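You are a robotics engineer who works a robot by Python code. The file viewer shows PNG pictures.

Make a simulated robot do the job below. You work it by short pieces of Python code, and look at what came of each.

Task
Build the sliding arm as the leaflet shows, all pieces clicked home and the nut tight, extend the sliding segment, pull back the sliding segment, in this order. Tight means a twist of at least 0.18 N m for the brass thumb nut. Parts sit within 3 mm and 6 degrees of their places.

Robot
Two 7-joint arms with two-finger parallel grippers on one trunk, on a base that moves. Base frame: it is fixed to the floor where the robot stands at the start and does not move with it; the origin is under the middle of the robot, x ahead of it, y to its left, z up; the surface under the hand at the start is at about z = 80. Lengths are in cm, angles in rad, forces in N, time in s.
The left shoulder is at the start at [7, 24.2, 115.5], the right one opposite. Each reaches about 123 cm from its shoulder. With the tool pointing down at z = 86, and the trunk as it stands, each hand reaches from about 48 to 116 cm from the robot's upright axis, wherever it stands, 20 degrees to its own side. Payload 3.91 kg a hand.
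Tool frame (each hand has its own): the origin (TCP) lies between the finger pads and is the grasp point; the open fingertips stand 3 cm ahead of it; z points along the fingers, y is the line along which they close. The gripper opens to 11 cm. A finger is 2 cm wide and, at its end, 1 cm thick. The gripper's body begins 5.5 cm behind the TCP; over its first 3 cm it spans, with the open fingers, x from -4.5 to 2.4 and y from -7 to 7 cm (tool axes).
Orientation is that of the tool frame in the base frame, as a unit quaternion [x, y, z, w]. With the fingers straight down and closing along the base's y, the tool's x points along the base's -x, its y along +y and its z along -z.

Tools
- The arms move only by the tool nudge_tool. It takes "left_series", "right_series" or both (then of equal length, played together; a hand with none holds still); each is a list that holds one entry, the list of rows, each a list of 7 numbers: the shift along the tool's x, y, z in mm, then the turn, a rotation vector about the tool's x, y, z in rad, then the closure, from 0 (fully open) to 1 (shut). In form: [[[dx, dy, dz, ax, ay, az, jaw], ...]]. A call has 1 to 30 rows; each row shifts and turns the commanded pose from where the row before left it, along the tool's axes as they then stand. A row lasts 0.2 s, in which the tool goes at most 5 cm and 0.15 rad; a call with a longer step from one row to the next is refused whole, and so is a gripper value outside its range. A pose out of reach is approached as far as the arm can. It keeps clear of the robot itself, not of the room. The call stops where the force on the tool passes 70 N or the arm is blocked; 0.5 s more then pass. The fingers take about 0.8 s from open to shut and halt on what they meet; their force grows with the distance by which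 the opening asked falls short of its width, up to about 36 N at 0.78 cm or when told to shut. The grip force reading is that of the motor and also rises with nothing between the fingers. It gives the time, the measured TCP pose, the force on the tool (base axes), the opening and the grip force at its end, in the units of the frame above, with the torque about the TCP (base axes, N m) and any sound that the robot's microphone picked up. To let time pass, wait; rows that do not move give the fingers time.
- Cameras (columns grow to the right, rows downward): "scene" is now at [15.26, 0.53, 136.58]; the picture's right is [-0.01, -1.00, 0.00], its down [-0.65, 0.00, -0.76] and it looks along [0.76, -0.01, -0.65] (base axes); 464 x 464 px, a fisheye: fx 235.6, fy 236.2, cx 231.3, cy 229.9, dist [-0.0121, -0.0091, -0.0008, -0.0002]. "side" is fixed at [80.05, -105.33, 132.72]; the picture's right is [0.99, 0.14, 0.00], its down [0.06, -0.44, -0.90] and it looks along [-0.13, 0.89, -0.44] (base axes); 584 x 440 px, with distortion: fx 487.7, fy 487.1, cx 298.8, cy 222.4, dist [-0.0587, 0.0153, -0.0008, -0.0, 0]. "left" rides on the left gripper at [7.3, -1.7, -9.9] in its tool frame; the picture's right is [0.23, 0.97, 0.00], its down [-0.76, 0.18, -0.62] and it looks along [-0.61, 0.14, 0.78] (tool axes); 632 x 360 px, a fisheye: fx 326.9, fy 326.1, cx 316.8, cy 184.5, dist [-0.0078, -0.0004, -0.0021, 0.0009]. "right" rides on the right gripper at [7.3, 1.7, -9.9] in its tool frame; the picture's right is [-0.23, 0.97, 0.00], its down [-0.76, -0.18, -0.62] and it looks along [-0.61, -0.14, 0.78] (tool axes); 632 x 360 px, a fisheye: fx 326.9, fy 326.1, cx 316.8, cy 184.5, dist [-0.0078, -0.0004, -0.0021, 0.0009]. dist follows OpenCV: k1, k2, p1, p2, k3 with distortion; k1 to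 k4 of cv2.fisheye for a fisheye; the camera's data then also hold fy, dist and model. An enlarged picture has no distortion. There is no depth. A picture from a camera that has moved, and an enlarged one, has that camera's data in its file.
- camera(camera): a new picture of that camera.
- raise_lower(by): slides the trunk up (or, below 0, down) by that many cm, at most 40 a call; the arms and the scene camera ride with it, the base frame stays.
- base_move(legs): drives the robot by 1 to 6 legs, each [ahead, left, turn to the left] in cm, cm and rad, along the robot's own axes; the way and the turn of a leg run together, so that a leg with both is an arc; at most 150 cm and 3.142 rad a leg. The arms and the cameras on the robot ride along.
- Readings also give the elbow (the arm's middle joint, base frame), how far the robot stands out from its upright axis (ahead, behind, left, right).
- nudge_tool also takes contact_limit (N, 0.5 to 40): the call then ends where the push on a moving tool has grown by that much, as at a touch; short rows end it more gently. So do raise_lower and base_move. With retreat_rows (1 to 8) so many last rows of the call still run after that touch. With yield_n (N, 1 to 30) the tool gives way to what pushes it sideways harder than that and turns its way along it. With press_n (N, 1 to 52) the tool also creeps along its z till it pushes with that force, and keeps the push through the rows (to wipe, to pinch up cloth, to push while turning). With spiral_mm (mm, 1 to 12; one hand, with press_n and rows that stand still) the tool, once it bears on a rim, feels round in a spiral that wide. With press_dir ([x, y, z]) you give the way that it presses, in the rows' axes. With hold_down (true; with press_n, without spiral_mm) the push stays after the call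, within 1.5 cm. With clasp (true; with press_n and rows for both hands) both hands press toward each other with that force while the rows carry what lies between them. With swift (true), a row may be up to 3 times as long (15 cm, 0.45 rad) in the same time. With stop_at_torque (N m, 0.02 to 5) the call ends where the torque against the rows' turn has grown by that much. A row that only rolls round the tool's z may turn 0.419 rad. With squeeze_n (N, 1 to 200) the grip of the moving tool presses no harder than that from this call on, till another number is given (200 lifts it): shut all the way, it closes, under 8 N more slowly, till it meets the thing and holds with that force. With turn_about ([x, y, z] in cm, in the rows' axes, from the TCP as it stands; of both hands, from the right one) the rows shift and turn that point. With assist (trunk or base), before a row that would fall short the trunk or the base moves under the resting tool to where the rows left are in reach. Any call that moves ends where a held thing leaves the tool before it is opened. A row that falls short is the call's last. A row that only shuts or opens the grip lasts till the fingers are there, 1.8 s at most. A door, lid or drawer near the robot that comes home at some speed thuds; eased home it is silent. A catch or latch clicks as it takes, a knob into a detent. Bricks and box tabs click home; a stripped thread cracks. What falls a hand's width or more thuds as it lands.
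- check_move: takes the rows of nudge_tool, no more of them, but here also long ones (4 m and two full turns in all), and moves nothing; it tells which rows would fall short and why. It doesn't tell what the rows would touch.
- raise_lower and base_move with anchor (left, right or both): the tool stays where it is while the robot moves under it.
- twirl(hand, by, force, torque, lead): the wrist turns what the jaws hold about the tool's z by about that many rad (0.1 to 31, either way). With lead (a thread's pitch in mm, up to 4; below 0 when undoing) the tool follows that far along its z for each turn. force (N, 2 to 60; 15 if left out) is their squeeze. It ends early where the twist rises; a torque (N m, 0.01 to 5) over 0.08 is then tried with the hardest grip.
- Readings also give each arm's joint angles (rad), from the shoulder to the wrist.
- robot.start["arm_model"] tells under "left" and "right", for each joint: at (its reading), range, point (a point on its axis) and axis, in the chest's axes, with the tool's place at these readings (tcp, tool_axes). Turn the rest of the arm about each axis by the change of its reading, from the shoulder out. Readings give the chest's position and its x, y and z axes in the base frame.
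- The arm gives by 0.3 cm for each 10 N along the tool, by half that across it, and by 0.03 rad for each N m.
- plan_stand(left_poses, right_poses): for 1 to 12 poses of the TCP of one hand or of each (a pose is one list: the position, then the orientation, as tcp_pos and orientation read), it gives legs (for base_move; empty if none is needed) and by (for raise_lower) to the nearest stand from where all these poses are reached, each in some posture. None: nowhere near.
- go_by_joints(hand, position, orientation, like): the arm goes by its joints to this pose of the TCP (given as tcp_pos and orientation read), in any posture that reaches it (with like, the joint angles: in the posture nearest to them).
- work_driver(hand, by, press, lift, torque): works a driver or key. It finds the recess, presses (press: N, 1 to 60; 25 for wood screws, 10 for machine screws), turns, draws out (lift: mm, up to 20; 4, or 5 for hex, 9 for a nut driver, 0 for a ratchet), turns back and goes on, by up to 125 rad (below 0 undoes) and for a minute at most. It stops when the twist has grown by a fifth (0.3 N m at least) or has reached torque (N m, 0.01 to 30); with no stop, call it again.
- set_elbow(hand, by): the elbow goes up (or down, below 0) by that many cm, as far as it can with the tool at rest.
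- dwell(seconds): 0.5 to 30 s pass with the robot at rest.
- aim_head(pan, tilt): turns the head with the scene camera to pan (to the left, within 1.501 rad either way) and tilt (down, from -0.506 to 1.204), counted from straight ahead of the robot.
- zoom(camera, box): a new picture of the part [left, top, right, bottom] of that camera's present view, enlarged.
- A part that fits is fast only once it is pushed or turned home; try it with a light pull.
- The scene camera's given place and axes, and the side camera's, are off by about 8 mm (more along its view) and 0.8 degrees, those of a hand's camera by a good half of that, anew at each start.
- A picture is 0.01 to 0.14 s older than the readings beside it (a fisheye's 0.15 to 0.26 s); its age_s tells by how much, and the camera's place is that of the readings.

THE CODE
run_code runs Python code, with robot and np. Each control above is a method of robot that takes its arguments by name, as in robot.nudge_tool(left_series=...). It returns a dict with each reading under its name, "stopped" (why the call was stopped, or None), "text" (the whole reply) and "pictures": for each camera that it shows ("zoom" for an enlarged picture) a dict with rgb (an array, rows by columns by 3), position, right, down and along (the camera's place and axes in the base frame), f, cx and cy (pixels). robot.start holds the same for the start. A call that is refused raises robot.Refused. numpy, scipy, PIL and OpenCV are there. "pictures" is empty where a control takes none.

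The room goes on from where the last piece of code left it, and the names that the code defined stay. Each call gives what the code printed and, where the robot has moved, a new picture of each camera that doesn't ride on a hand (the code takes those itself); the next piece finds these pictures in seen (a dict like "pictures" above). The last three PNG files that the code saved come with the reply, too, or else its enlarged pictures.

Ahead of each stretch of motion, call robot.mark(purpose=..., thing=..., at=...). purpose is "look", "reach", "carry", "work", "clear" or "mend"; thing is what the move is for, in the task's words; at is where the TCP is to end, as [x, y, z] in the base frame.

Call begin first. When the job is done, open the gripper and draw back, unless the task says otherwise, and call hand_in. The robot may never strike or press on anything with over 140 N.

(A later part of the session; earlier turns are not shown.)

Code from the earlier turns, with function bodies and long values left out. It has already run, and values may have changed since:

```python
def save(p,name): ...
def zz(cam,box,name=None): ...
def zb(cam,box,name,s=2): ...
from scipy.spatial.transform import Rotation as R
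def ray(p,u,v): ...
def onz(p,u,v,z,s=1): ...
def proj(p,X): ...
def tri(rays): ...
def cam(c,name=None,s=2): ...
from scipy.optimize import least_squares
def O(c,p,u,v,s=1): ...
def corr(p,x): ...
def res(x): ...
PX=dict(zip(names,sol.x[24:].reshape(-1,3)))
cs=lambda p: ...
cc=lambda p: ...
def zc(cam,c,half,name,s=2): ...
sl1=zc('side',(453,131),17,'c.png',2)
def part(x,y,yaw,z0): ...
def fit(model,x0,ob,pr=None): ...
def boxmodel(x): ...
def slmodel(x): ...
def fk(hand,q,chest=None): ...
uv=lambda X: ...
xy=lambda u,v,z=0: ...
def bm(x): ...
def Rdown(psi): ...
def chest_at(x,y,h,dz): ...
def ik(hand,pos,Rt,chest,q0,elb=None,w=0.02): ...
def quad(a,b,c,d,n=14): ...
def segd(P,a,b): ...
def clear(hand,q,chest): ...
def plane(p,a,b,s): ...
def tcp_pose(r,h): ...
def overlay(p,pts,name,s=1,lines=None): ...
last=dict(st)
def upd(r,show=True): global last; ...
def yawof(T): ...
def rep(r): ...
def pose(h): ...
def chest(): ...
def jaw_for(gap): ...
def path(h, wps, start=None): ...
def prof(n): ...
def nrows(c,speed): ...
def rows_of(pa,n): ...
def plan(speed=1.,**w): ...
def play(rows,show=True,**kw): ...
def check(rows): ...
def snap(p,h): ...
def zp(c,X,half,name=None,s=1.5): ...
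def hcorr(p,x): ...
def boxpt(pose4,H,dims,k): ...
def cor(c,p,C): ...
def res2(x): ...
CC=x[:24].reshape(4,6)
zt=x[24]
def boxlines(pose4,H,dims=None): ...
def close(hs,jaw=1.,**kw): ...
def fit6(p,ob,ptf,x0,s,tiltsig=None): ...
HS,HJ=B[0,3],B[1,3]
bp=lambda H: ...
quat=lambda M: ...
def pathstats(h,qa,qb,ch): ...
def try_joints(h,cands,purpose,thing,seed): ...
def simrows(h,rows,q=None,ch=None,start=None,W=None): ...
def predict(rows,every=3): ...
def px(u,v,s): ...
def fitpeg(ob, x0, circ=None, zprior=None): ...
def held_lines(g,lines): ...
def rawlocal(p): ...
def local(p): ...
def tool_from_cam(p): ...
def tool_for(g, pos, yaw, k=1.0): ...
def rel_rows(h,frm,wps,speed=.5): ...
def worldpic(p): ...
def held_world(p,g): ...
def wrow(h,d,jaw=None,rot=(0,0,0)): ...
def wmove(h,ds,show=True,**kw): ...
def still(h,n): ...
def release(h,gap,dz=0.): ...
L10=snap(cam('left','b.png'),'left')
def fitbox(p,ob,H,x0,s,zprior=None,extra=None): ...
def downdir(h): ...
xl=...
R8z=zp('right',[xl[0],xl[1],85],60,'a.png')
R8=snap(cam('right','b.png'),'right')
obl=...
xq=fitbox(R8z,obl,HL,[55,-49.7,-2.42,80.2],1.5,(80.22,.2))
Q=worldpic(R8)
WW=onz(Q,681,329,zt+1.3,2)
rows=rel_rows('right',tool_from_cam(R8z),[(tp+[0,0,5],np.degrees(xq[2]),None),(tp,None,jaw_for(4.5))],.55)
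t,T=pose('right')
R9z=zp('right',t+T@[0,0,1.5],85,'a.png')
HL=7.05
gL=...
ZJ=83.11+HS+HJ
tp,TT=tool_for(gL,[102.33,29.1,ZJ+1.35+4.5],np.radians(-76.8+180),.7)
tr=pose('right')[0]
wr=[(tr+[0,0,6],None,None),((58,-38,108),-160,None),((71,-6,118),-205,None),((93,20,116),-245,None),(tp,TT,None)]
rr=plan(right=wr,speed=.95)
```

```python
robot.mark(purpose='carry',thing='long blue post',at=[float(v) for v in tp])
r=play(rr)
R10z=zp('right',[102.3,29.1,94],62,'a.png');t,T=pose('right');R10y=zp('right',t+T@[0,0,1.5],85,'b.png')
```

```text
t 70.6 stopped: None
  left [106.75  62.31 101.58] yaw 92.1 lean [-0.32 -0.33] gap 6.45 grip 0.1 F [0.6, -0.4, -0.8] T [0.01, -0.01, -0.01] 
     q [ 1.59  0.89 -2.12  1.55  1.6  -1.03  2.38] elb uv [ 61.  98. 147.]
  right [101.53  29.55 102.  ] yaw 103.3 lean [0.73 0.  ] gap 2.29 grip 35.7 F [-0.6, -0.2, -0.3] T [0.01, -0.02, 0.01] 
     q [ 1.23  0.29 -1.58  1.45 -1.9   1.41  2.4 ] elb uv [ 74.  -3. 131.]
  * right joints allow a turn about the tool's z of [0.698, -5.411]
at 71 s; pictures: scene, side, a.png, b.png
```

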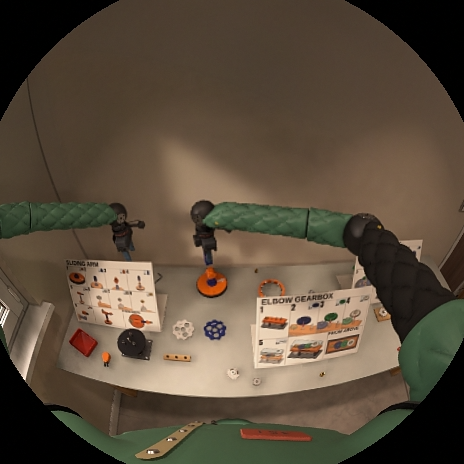

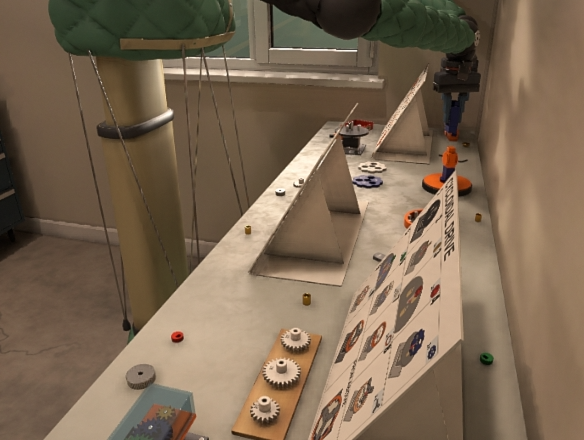

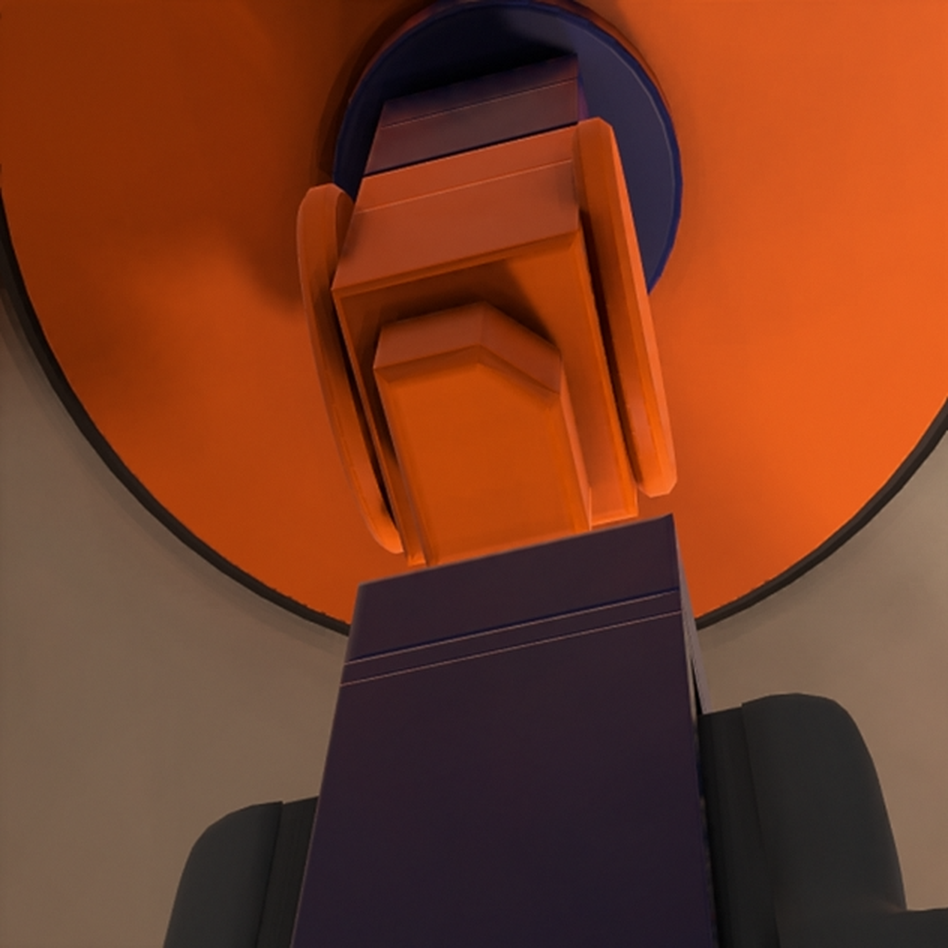

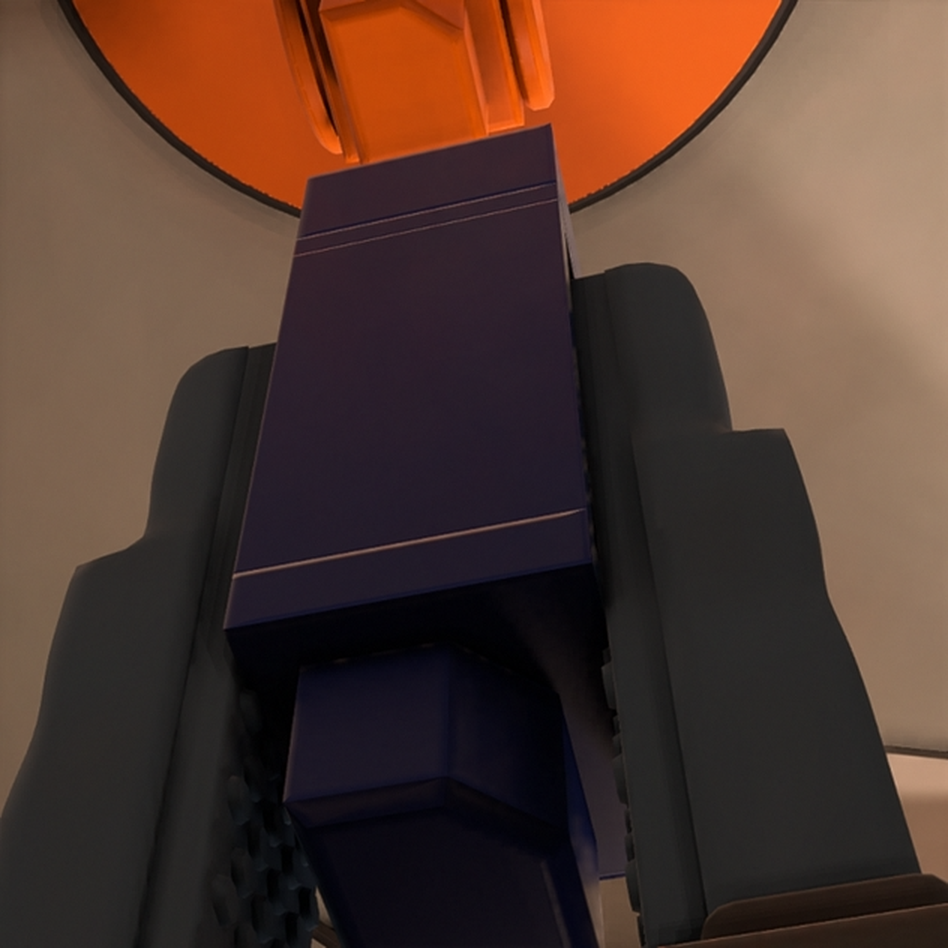

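```python
gL=fit6(R10y,[(('b',-1,-1,0),308,179),(('b',-1,1,0),551,124),(('b',-1,-1,1),224,628),(('b',-1,1,1),593,561),(('p',-1,-1,0),301,667),(('p',-1,-1,1),284,801)],bp(HL),gL,1.5,0.02)
Q=worldpic(R10z)
ex=[(Q,(-1.39,-1.19,-HS),385,102,1.5,.03),(Q,(-1.39,1.19,-HS),577,55,1.5,.03)]
xp=fitbox(R10z,[(('b',-1,-1,0),361,178),(('b',-1,-1,1),333,289),(('b',-1,1,1),581,231),(('b',1,1,1),638,516),(('b',1,-1,1),408,566),(('p',-1,-1,0),381,325),(('p',-1,-1,1),373,366)],HJ,[102.3,29.3,1.8,86.6],1.5,(86.66,.2),ex)
hw=held_world(R10z,gL);print(hw)
tp,TT=tool_for(gL,[xp[0],xp[1],xp[3]+HJ+1.35+.6],xp[2],.8)
robot.mark(purpose='carry',thing='long blue post',at=[float(v) for v in tp])
r=play(rel_rows('right',tool_from_cam(R10z),[(tp,TT,None)],.4))
R11z=zp('right',[xp[0],xp[1],91.5],52,'a.png');print(tool_from_cam(R11z)[0],tp)
```

```text
fit pos [ 0.04  0.02 -5.43] rot deg [ 0.84 -0.04  0.02] rms mm 0.09
fit [102.54  29.18  86.87] yaw 103.00 [] rms 0.61
(array([101.86,  29.59,  96.69]), np.float64(103.32705897980173), array([0.09, 0.21]))
t 71.7 stopped: None
  left [106.74  62.27 101.62] yaw 92.1 lean [-0.24 -0.25] gap 6.45 grip 0.1 F [0.3, -0.7, -0.5] T [0.01, 0.02, 0.01] 
     q [ 1.59  0.89 -2.12  1.55  1.6  -1.03  2.38] elb uv [ 61.  98. 147.]
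  right [102.33  28.92  98.49] yaw 102.8 lean [0.54 0.3 ] gap 2.29 grip 35.5 F [0.5, 0.0, -0.8] T [-0.01, 0.02, 0.0] 
     q [ 1.2   0.28 -1.59  1.4  -1.92  1.37  2.38] elb uv [ 73.  -3. 129.]
  * right joints allow a turn about the tool's z of [0.698, -5.411]
[102.45  29.13  98.53] [102.51  29.14  98.36]
at 72 s; pictures: scene, side, a.png
```

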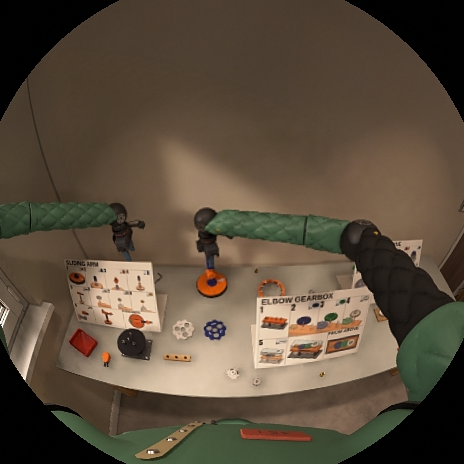

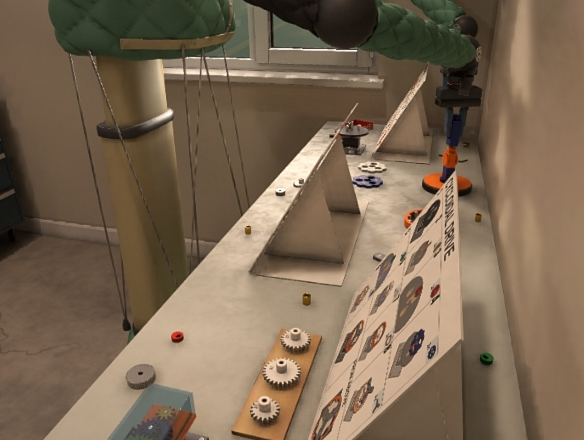

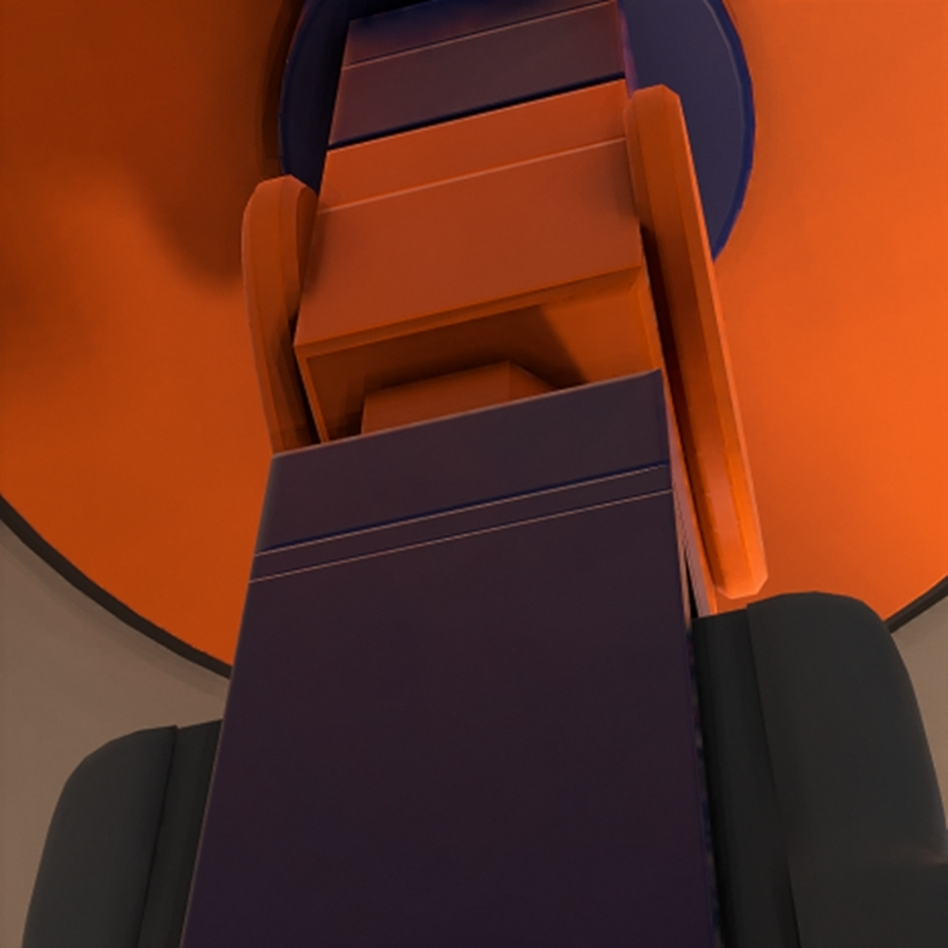

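```python
Q=worldpic(R11z)
ex=[(Q,(-1.39,-1.19,-HS),351,20,1.5,.03)]
xp=fitbox(R11z,[(('b',-1,-1,0),329,151),(('b',-1,1,0),625,80),(('b',-1,-1,1),294,345),(('b',-1,1,1),644,262),(('p',-1,-1,0),366,395)],HJ,[102.3,29.3,1.8,86.6],1.5,(86.87,.2),ex)
hw=held_world(R11z,gL);print(hw);d=xp[:2]-hw[0][:2];print('off',d,'gap',hw[0][2]-xp[3]-HJ-1.35)
ql=local(R11z);Rg=R.from_rotvec(gL[3:]).as_matrix()
print([ (proj(ql,gL[:3]+Rg@bp(HL)(k))+.5)*1.5-.5 for k in(('b',-1,-1,0),('b',-1,1,0))],'seen (275,456) (660,370)')
```

```text
fit [102.5   29.42  86.78] yaw 103.28 [] rms 0.49
(array([102.48,  29.21,  93.1 ]), np.float64(102.94976550844154), array([ 0.17, -0.21]))
off [0.02 0.21] gap 0.8472604670696673
[array([271.92, 457.26]), array([661.68, 371.41])] seen (275,456) (660,370)
at 72 s; pictures: none, as the robot has not moved
```

```python
robot.mark(purpose='work',thing='long blue post',at=[102.4,29.2,96.3])
wmove('right',[((0.02,.15,-.3),None,(0,0,np.radians(.25))),(0,0,-.25)],False)
r=play(still('right',5),press_n=20,spiral_mm=3,press_dir=downdir('right'))
R12z=zp('right',[xp[0],xp[1],92.5],70,'a.png')
```

```text
t 75.4 stopped: stopped in row 5 (right hand): it sank and bears again, or is held from two sides; the commanded pose is now the measured one
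  left [106.99  62.24 101.6 ] yaw 92.1 lean [-0.24 -0.25] gap 6.45 grip 0.0 F [0.0, 0.3, 0.0] T [-0.02, 0.01, -0.01] 
     q [ 1.59  0.89 -2.12  1.55  1.6  -1.03  2.37] elb uv [ 61.  97. 147.]
  right [102.34  29.17  96.47] yaw 102.9 lean [0.55 0.14] gap 2.29 grip 35.5 F [-3.6, -1.4, 3.2] T [0.04, -0.08, -0.04] 
     q [ 1.18  0.27 -1.6   1.36 -1.93  1.36  2.36] elb uv [ 73.  -2. 128.]
  * left_mean force [-0.02, -0.01, -0.12]
  * right_mean force [-0.95, 0.67, 5.25]
  * right joints allow a turn about the tool's z of [0.698, -5.236]
  * the right tool went since the first touch [0.0, 0.09, -0.07]
  * heard snap
  * stopped in row 5 (right hand) it sank and bears again, or is held from two sides; the commanded pose is now the measured one
at 75 s; pictures: scene, side, a.png
```

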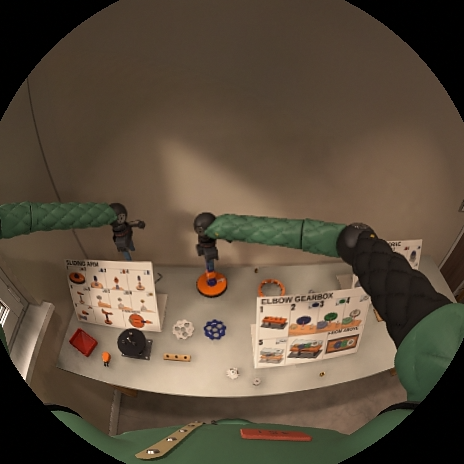

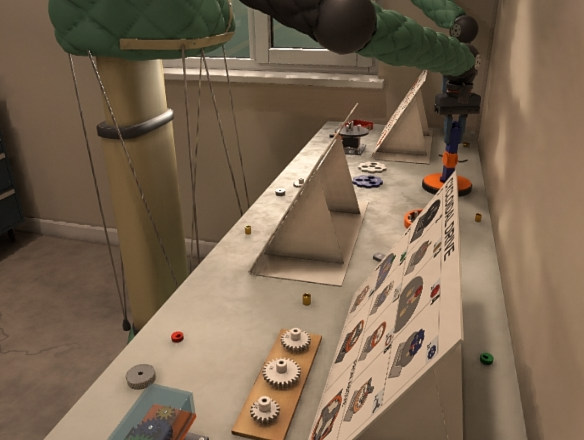

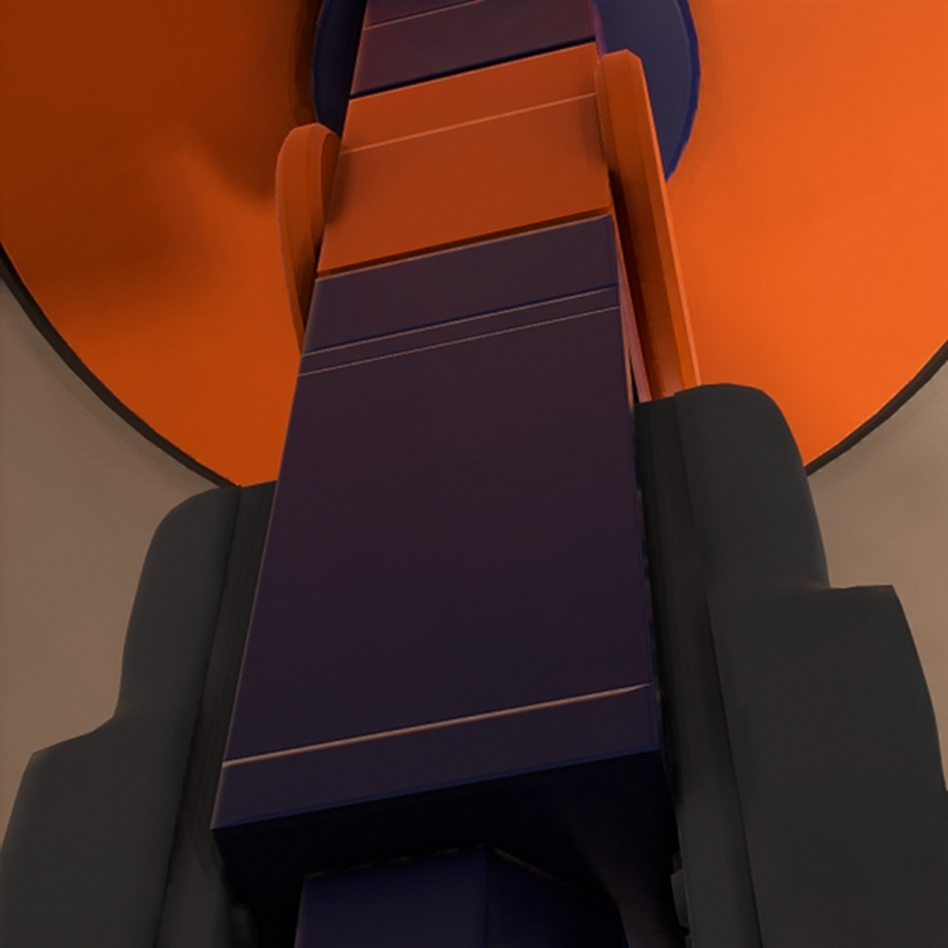

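```python
robot.mark(purpose='work',thing='long blue post (light pull)',at=[102.3,29.2,96.7])
r=wmove('right',[(0,0,.14),(0,0,.12),(0,0,0),(0,0,0),(0,0,0)])
lf=zb('scene',[62,255,160,335],'a.png',2.6)
lf2=zb('scene',[95,295,160,340],'b.png',2.2)
Q=worldpic(R8);print('cover corner',uv(onz(Q,940,347,86,2)),uv(onz(Q,885,300,80.4,2)),'wide',uv(WW))
```

```text
t 76.4 stopped: None
  left [106.93  62.28 101.64] yaw 92.1 lean [-0.24 -0.25] gap 6.45 grip 0.1 F [-0.1, -0.6, -0.5] T [-0.03, 0.0, 0.01] 
     q [ 1.59  0.89 -2.12  1.55  1.6  -1.03  2.38] elb uv [ 61.  98. 147.]
  right [102.33  29.19  96.48] yaw 102.9 lean [ 0.66 -0.09] gap 2.29 grip 36.1 F [-2.0, -2.7, -3.2] T [-0.01, -0.09, -0.07] 
     q [ 1.18  0.27 -1.6   1.37 -1.94  1.36  2.37] elb uv [ 73.  -2. 128.]
  * left_mean force [0.14, -0.06, -0.14]
  * right_mean force [-2.0, -1.86, -2.97]
  * right joints allow a turn about the tool's z of [0.698, -5.236]
cover corner [ 61.94 -55.71  86.  ] [ 60.69 -56.32  80.4 ] wide [ 54.36 -49.01  81.52]
at 76 s; pictures: scene, side, a.png, b.png
```

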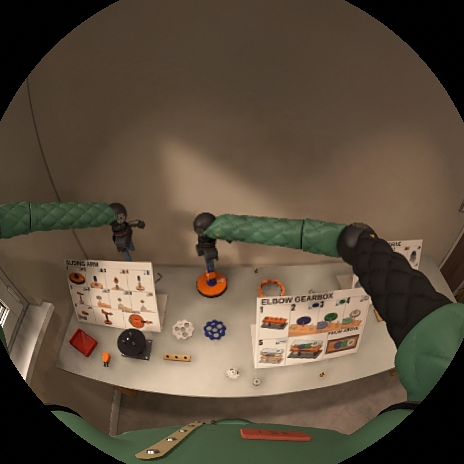

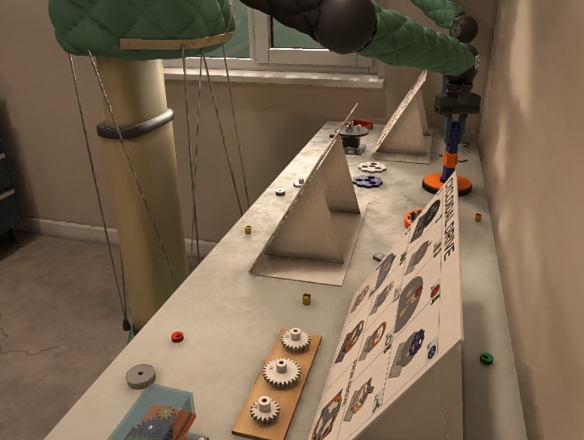

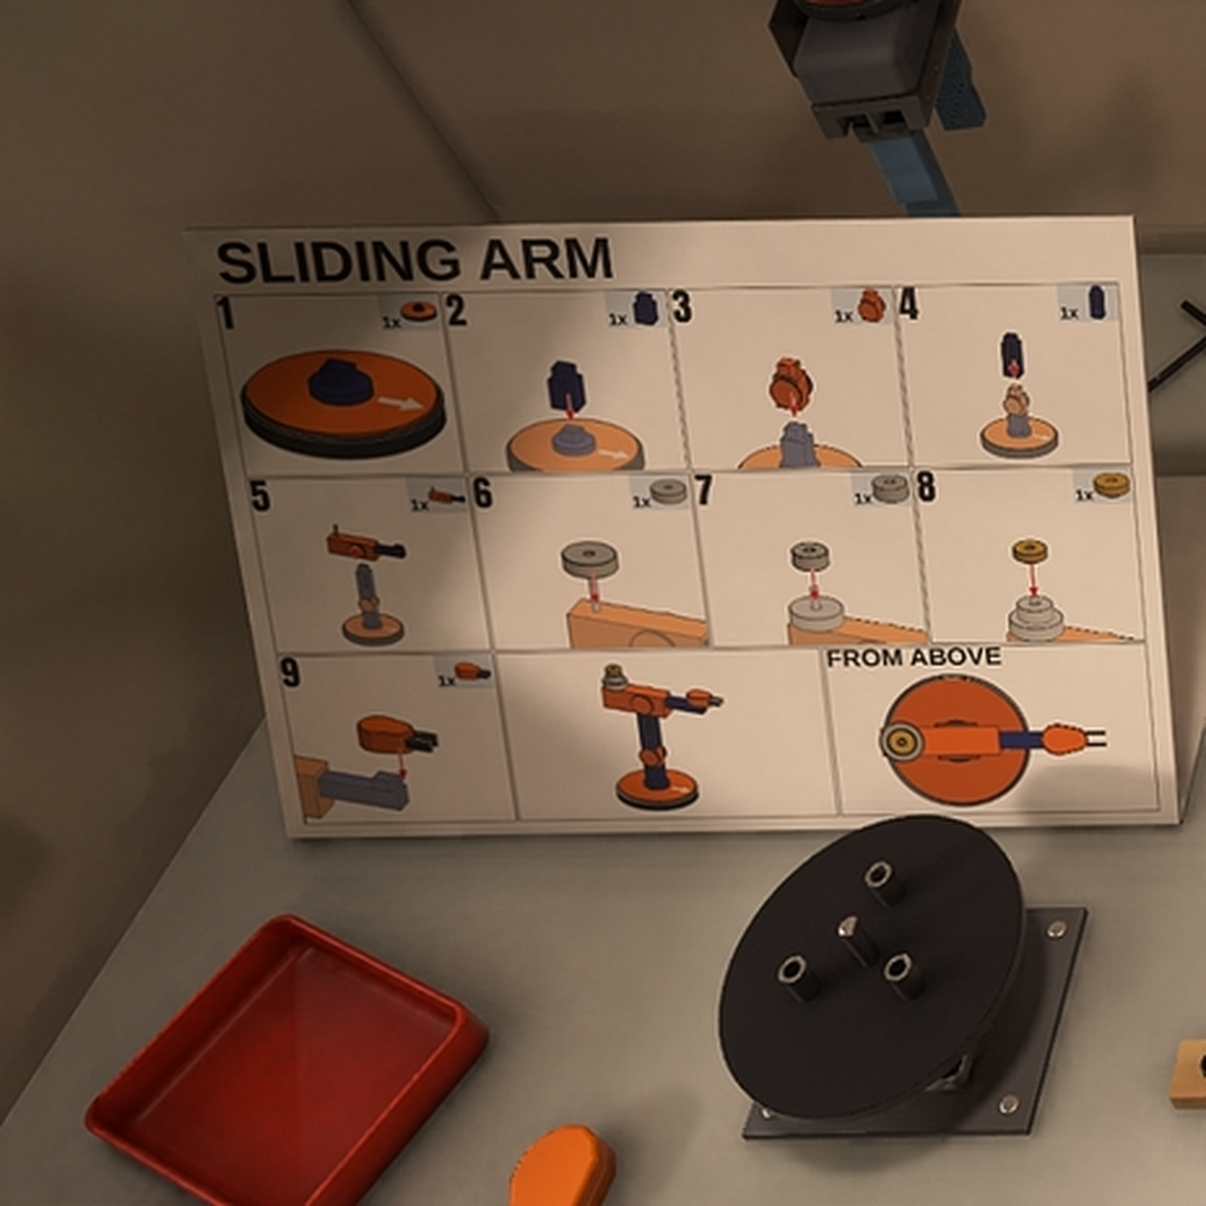

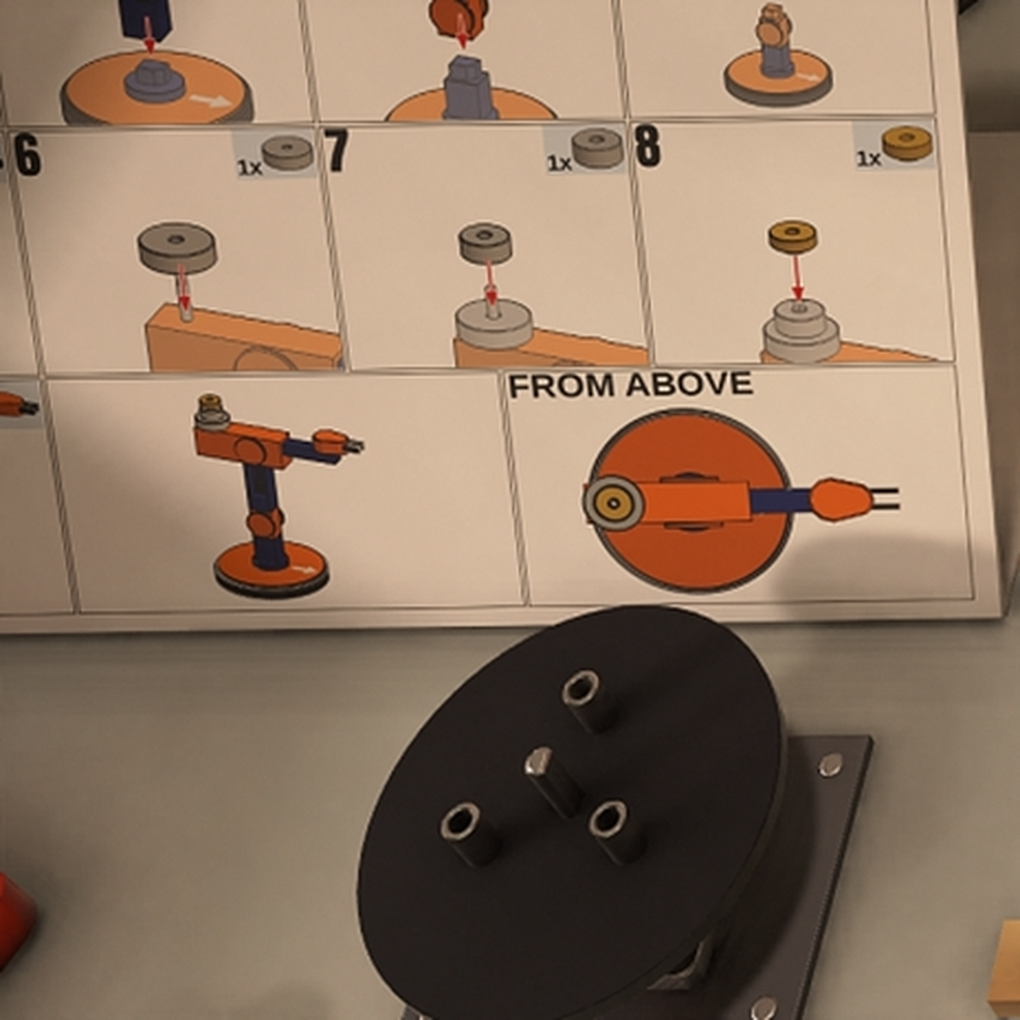

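```python
Q=cor('side',sl1,CC);QL=worldpic(L10)
xsl=fit(slmodel,[110.5,77.8,1.6,11,3,4.2,2,3.2,18,1.6,3.5],[(Q,('b',0,1,0),485,710,2),(Q,('b',0,-1,0),695,713,2),(Q,('b',0,1,1),520,431,2),(Q,('b',0,-1,1),733,435,2),(Q,('b',1,1,1),391,236,2),(Q,('b',1,-1,1),595,239,2),(Q,('stud',0,0,0),606,393,2),(Q,('stud',0,0,1),631,179,2),(Q,('tip',0,1,1),355,166,2),(Q,('tip',0,1,0),342,264,2),(QL,('b',0,1,0),529,320,2),(QL,('stud',0,0,0),487,390,2),(QL,('stud',0,0,1),481,420,2)])
print('slider',xsl,np.degrees(xsl[2]))
SC=part(xsl[0],xsl[1],xsl[2],zt)(7,0,0);print(SC,uv(SC))
NUT=onz(QL,451,226,zt+1.1,2);print('nut',NUT,uv(NUT))
for u,v in[(440,5),(400,140),(375,280),(358,365)]: print('edge',uv(onz(QL,u,v,zt,2)))
for u,v in[(808,2),(720,185),(620,370),(580,450)]: print('foot',uv(onz(QL,u,v,zt,2)))
print('leaflet top',uv(PX['SL_TL']),uv(PX['SL_TR']))
tr=pose('right')[0]
wr=[(tr+[0,0,8.5],None,jaw_for(6)),((93,20,114),-240,None),((71,-6,114),-185,jaw_for(6.5)),((53,-40,103),-120,None),((WW[0],WW[1],90),-90,None)]
wl=[((108.5,73,97),92,None),((SC[0],SC[1]-1.5,93),np.degrees(xsl[2]),None)]
rows=plan(left=wl,right=wr);print(len(rows['left']),check(rows));predict(rows,6)
```

```text
rms cm 0.105
slider [110.74  77.41   1.62  11.37   2.94   4.     2.24   3.    18.88   1.57
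   3.2 ] 92.69000044371896
[110.41  84.4   80.22] [99.47 97.05 80.22]
nut [114.65  71.55  81.32] [105.22  84.8   81.32]
edge [109.2   73.78  80.22]
edge [109.32  81.35  80.22]
edge [109.02  90.47  80.22]
edge [109.22  97.49  80.22]
foot [92.88 67.11 80.22]
foot [92.62 77.86 80.22]
foot [92.93 91.42 80.22]
foot [92.93 99.14 80.22]
leaflet top [ 88.39 102.66 106.42] [ 88.51  61.16 106.37]
29 every row is in reach
left 4 [ 1.58  0.91 -2.12  1.51  1.62 -1.02  2.31] err 0.0 {'fore': 12.9, 'upper': 42.5, 'tool': 3.0, 'elb': array([ 61.,  98., 146.])}
left 10 [ 1.55  0.94 -2.12  1.45  1.63 -1.    2.23] err 0.0 {'fore': 11.4, 'upper': 42.3, 'tool': 3.1, 'elb': array([ 60.,  99., 145.])}
left 16 [ 1.51  0.95 -2.12  1.37  1.66 -0.98  2.13] err 0.0 {'fore': 9.9, 'upper': 41.9, 'tool': 3.3, 'elb': array([ 59., 100., 144.])}
left 22 [ 1.47  0.96 -2.11  1.28  1.71 -0.96  2.03] err 0.0 {'fore': 8.6, 'upper': 41.2, 'tool': 3.6, 'elb': array([ 58., 100., 143.])}
left 28 [ 1.43  0.96 -2.09  1.19  1.75 -0.95  1.94] err 0.0 {'fore': 7.6, 'upper': 40.3, 'tool': 4.0, 'elb': array([ 58., 100., 141.])}
right 4 [ 1.32  0.42 -1.54  1.66 -1.81  1.52  2.29] err 0.0 {'fore': 24.2, 'upper': 22.8, 'tool': 19.3, 'elb': array([ 74., -10., 135.])}
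right 10 [ 1.34  0.9  -1.59  2.16 -1.81  1.48  1.65] err 0.0 {'fore': 23.7, 'upper': 32.3, 'tool': 8.3, 'elb': array([ 60., -31., 139.])}
right 16 [ 1.32  1.46 -1.68  2.35 -1.85  1.34  0.55] err 0.0 {'fore': 23.1, 'upper': 53.6, 'tool': 8.5, 'elb': array([ 34., -44., 145.])}
right 22 [ 1.2   1.79 -1.79  2.12 -1.83  1.03 -0.72] err 0.0 {'fore': 23.8, 'upper': 58.2, 'tool': 15.1, 'elb': array([ 17., -45., 150.])}
right 28 [ 1.11  1.68 -1.97  1.67 -1.61  0.71 -1.7 ] err 0.0 {'fore': 32.9, 'upper': 58.2, 'tool': 27.2, 'elb': array([ 21., -45., 148.])}
at 76 s; pictures: scene, side
```

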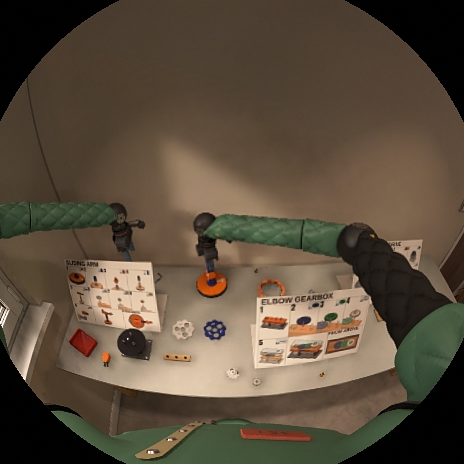

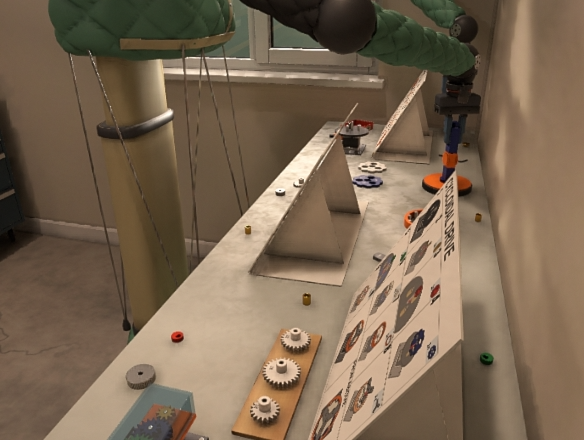

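```python
robot.mark(purpose='clear',thing='long blue post',at=[float(v) for v in tr+[0,0,8.5]])
release('right',5.5,-.12)
robot.mark(purpose='reach',thing='slider and wide weight',at=[float(SC[0]),float(SC[1]-1.5),93.])
r=play(plan(left=wl,right=wr));print(r['stands out'])
L11z=zp('left',[SC[0],SC[1]+1,83],105,'a.png');R13z=zp('right',[WW[0],WW[1],81],50,'b.png')
sv=zb('side',[395,10,505,150],'c.png',1.7)
```

```text
t 84.1 stopped: None
  left [110.39  82.45  93.08] yaw 92.6 lean [-0.    0.16] gap 6.45 grip 0.1 F [0.1, 0.3, -0.5] T [0.05, -0.02, -0.01] 
     q [ 1.43  0.95 -2.08  1.17  1.75 -0.95  1.93] elb uv [ 58. 100. 141.]
  right [ 48.27 -55.57  89.65] yaw -90.2 lean [0.   0.32] gap 6.51 grip 0.0 F [-0.1, 0.5, 0.3] T [0.0, 0.0, 0.0] 
     q [ 1.01  1.67 -1.88  1.66 -1.58  0.69 -1.71] elb uv [ 22. -45. 148.]
  * left joints allow a turn about the tool's z of [4.887, -1.047]
  * right joints allow a turn about the tool's z of [4.712, -1.222]
[88.5, 27.0, 75.3, 88.5]
at 84 s; pictures: scene, side, a.png, b.png, c.png
```

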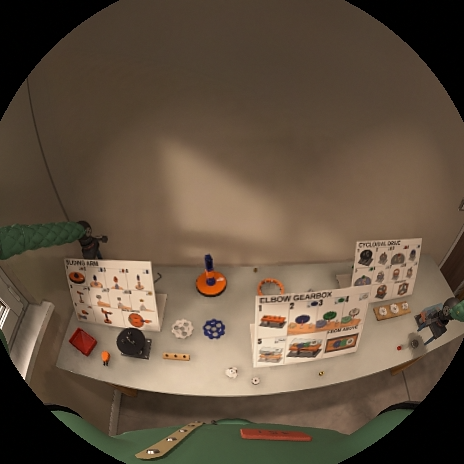

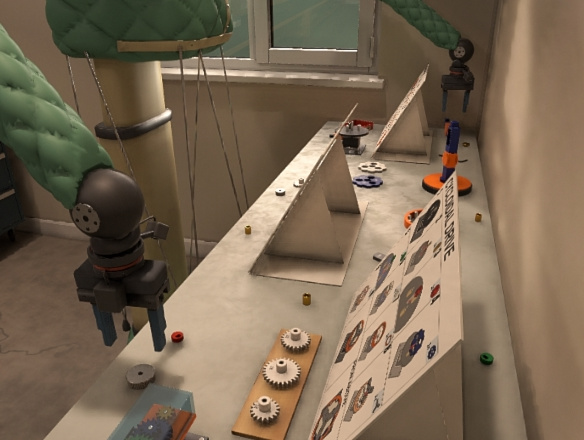

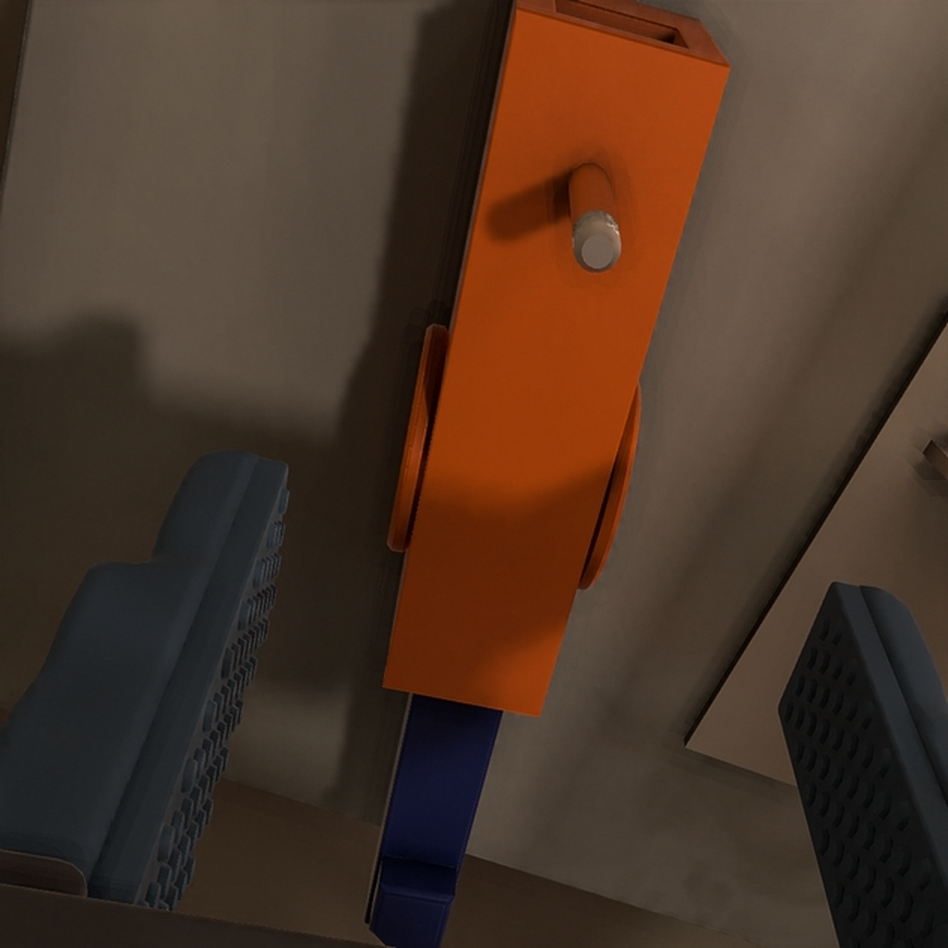

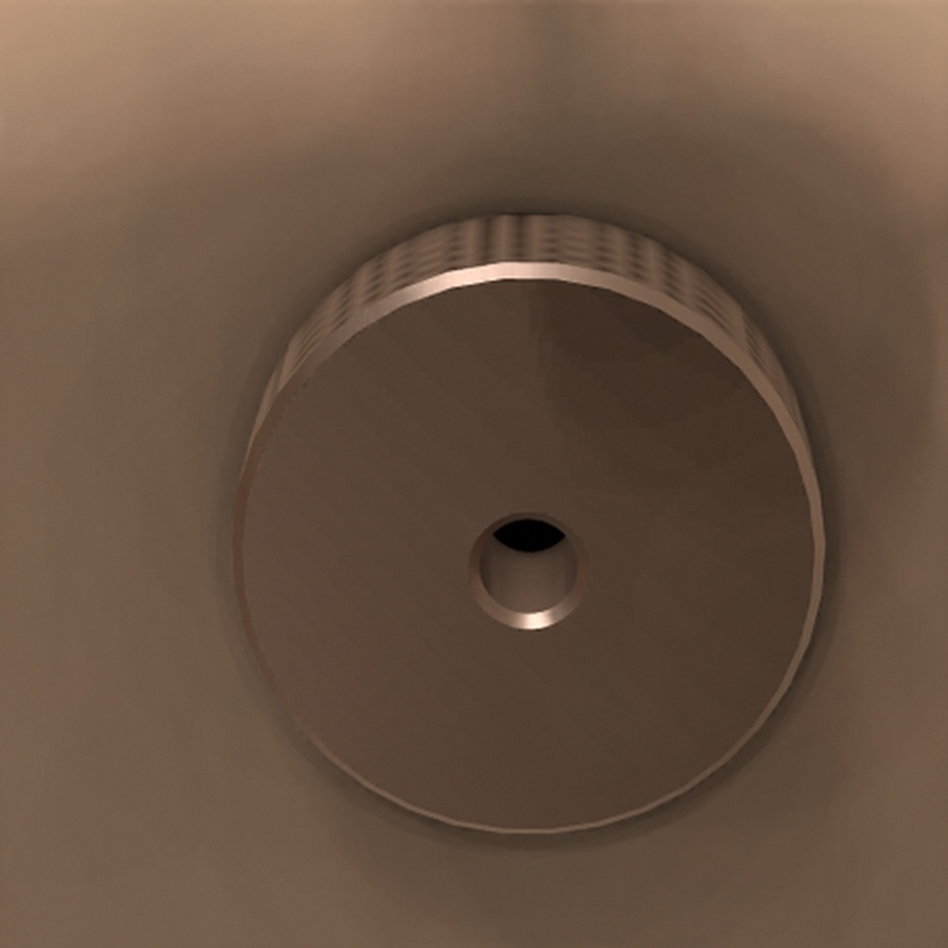

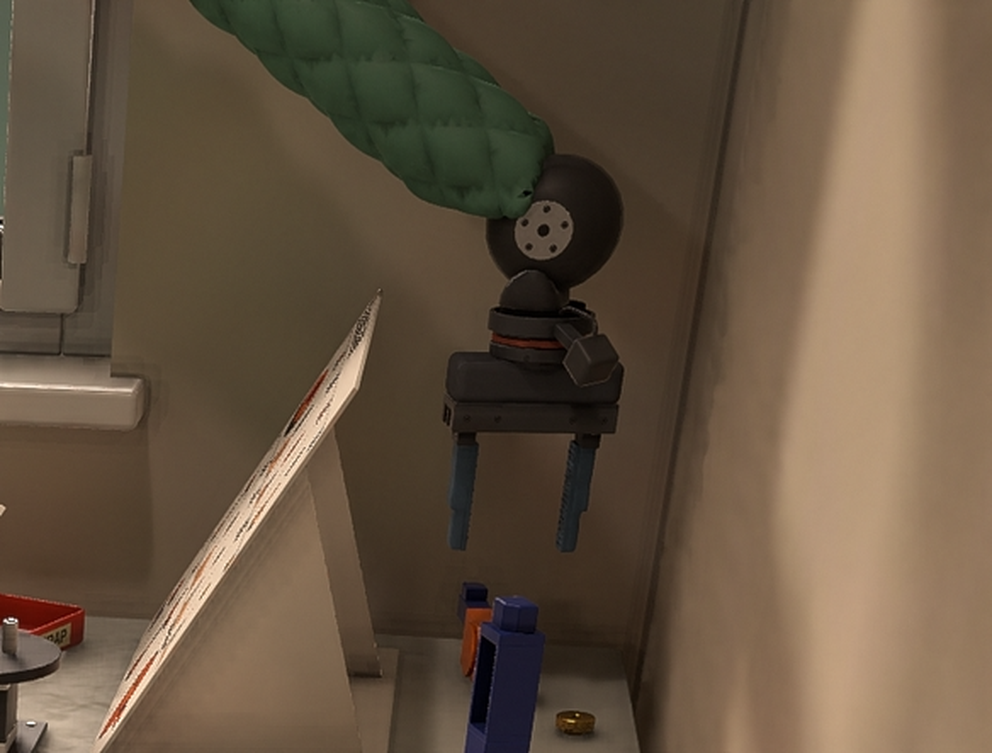

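```python
QL=worldpic(L11z);Q=cor('side',sl1,CC)
def f(x):
    T=part(*x[:4]);Lb,W,H,sx,sh=x[4:9];r=[]
    for q,k,u,v,s,sg in [(QL,(0,-W/2,H),519,10,1.5,.02),(QL,(0,W/2,H),730,66,1.5,.02),(QL,(Lb,-W/2,H),383,687,1.5,.02),(QL,(Lb,W/2,H),542,716,1.5,.02),(QL,(0,W/2,0),698,18,1.5,.04),(QL,(sx,0,H+sh),597,252,1.5,.02),(QL,(sx,0,H),590,187,1.5,.04)]:
        o,d=ray(q,*px(u,v,s));r+=list(np.cross(T(*k)-o,d)/sg)
    for k,u,v in[((0,W/2,0),485,710),((0,-W/2,0),695,713),((0,W/2,H),520,431),((0,-W/2,H),733,435),((Lb,W/2,H),391,236),((Lb,-W/2,H),595,239),((sx,0,H),606,393),((sx,0,H+sh),631,179)]:
        o,d=ray(Q,*px(u,v,2));r+=list(np.cross(T(*k)+x[9:12]-o,d)/.03)
    r+=list(x[9:12]/.5)+[(x[3]-zt)/.2]
    return np.array(r)
so=least_squares(f,[110.7,77.4,1.62,zt,11,3,4.1,2,3.1,0,0,0]);xS=so.x;print(xS,np.degrees(xS[2]),np.sqrt(np.mean(so.fun**2)))
Ts=part(*xS[:4]);Rs=R.from_euler('z',xS[2]).as_matrix()
def inpart(P): return Rs.T@(P-Ts(0,0,0))
def onplaneY(q,u,v,s,Y):
    o,d=ray(q,*px(u,v,s));o=inpart(o);d=Rs.T@d;return o+d*(Y-o[1])/d[1]
# disc fit: silhouette ends of both discs
for u,v in[(437,324),(397,552),(637,385),(585,589)]:
    o,d=ray(QL,*px(u,v,1.5));o=inpart(o);d=Rs.T@d;print('disc tangent: X at z=2.05',(o+d*(2.05-o[2])/d[2]),'slope',d[0]/d[2])
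for u,v in[(383,857),(458,867)]: print('peg base',inpart(onz(QL,u,v,xS[3]+3.4,1.5)))
QR=worldpic(R13z)
def fitcirc(q,pts,s,z,r0=2,extra=None):
    P=np.array([onz(q,u,v,z,s)[:2] for u,v in pts]);so=least_squares(lambda c:np.linalg.norm(P-c[:2],axis=1)-c[2],[*P.mean(0),r0]);return so.x,np.abs(so.fun).max().round(3)
for th in(1.0,1.2): print(fitcirc(QR,[(233,545),(525,262),(825,550),(535,834),(330,760),(740,750),(375,306),(690,308)],1.5,zt+th-.06),fitcirc(QR,[(525,212),(400,240),(660,247),(330,292),(735,305)],1.5,zt),fitcirc(QR,[(529,512),(469,570),(529,629),(589,570)],1.5,zt+th),fitcirc(QR,[(529,519),(480,567),(529,614),(578,567)],1.5,zt+th-.07))
```

```text
[110.65  77.49   1.61  79.92  11.11   2.98   4.15   1.89   3.18  -0.08
  -0.22   0.2 ] 92.44019210947152 0.6389780121406143
disc tangent: X at z=2.05 [ 5.06 -1.75  2.05] slope -0.35237151644766196
disc tangent: X at z=2.05 [ 9.47 -1.7   2.05] slope -0.5560935202948869
disc tangent: X at z=2.05 [5.3  1.83 2.05] slope -0.36351117393668936
disc tangent: X at z=2.05 [9.43 1.97 2.05] slope -0.5542090829424463
peg base [16.   -0.81  3.4 ]
peg base [15.92  0.8   3.4 ]
(array([ 48.12, -55.5 ,   2.08]), np.float64(0.01)) (array([ 48.12, -55.37,   2.01]), np.float64(0.007)) (array([ 48.12, -55.51,   0.42]), np.float64(0.003)) (array([ 48.12, -55.51,   0.35]), np.float64(0.001))
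(array([ 48.14, -55.43,   2.06]), np.float64(0.01)) (array([ 48.12, -55.37,   2.01]), np.float64(0.007)) (array([ 48.14, -55.43,   0.42]), np.float64(0.003)) (array([ 48.14, -55.43,   0.34]), np.float64(0.001))
at 84 s; pictures: none, as the robot has not moved
```

```python
def nullwalk(h,q,j3):
    ch=chest();a0,T0,_,_=fk(h,q,ch);q=q.copy()
    for it in range(800):
        if q[2]<=j3: break
        a,A,pts,ax=fk(h,q,ch);Jm=np.r_[np.cross(ax,a-pts).T/100,ax.T];n=np.linalg.svd(Jm)[2][-1];n*=-np.sign(n[2])
        q=q+0.005*n+np.linalg.pinv(Jm)@np.r_[(a0-a)/100,R.from_matrix(T0@A.T).as_rotvec()]
    return q
top=np.array([PX['SL_TL']*(1-s)+PX['SL_TR']*s for s in np.linspace(0,1,100)])
def foreclear(q,off):
    a,A,pts,_=fk('left',q,chest());return segd(top,pts[3]+off,pts[5]+off)
qn=np.array(last['left_joint angles']);off=pose('left')[0]-fk('left',qn,chest())[0];print('off',off)
SX=7.15
for zz_ in(85.0,85.4):
  for j3 in(-2.0,-2.3,-2.5):
    q=nullwalk('left',qn,j3);tp=Ts(SX,0,0);tp[2]=zz_
    o=simrows('left',plan(left=[(tp,None,None)])['left'],q);print(zz_,j3,fk('left',q,chest())[2][3][2].round(1),o[-1][0],'axis dist',foreclear(o[-1][0],off).round(2),uv(fk('left',o[-1][0],chest())[2][3]))
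print('now',foreclear(qn,off))
a,A,pts,_=fk('left',qn,chest());Qv=cor('side',sv,CC)
d=(pts[3]-pts[5]);d/=np.linalg.norm(d);n=np.cross(d,np.cross([0,0,-1],d));n/=np.linalg.norm(n)
overlay(Qv,[pts[5]+off],'a.png',1.7,[(pts[3]+off,pts[5]+off),(pts[3]+off+4.3*n,pts[5]+off+4.3*n),(top[0],top[-1])]);
```

```text
off [ 0.4   0.03 -0.99]
85.0 -2.0 141.2 [ 1.29  0.88 -2.05  0.99  1.83 -0.89  1.81] axis dist 4.87 [ 59.56  96.3  135.82]
85.0 -2.3 144.2 [ 1.37  0.84 -2.25  0.99  1.98 -0.82  1.78] axis dist 5.45 [ 61.47  95.15 138.06]
85.0 -2.5 146.9 [ 1.44  0.8  -2.43  0.99  2.14 -0.76  1.73] axis dist 5.98 [ 63.36  93.67 139.98]
85.4 -2.0 141.2 [ 1.29  0.88 -2.06  1.    1.83 -0.89  1.81] axis dist 5.15 [ 59.47  96.47 136.1 ]
85.4 -2.3 144.2 [ 1.38  0.85 -2.25  1.    1.98 -0.82  1.78] axis dist 5.73 [ 61.38  95.31 138.37]
85.4 -2.5 146.9 [ 1.45  0.8  -2.43  1.    2.14 -0.76  1.73] axis dist 6.25 [ 63.3   93.81 140.32]
now 10.946426682571548
at 84 s; pictures: a.png
```

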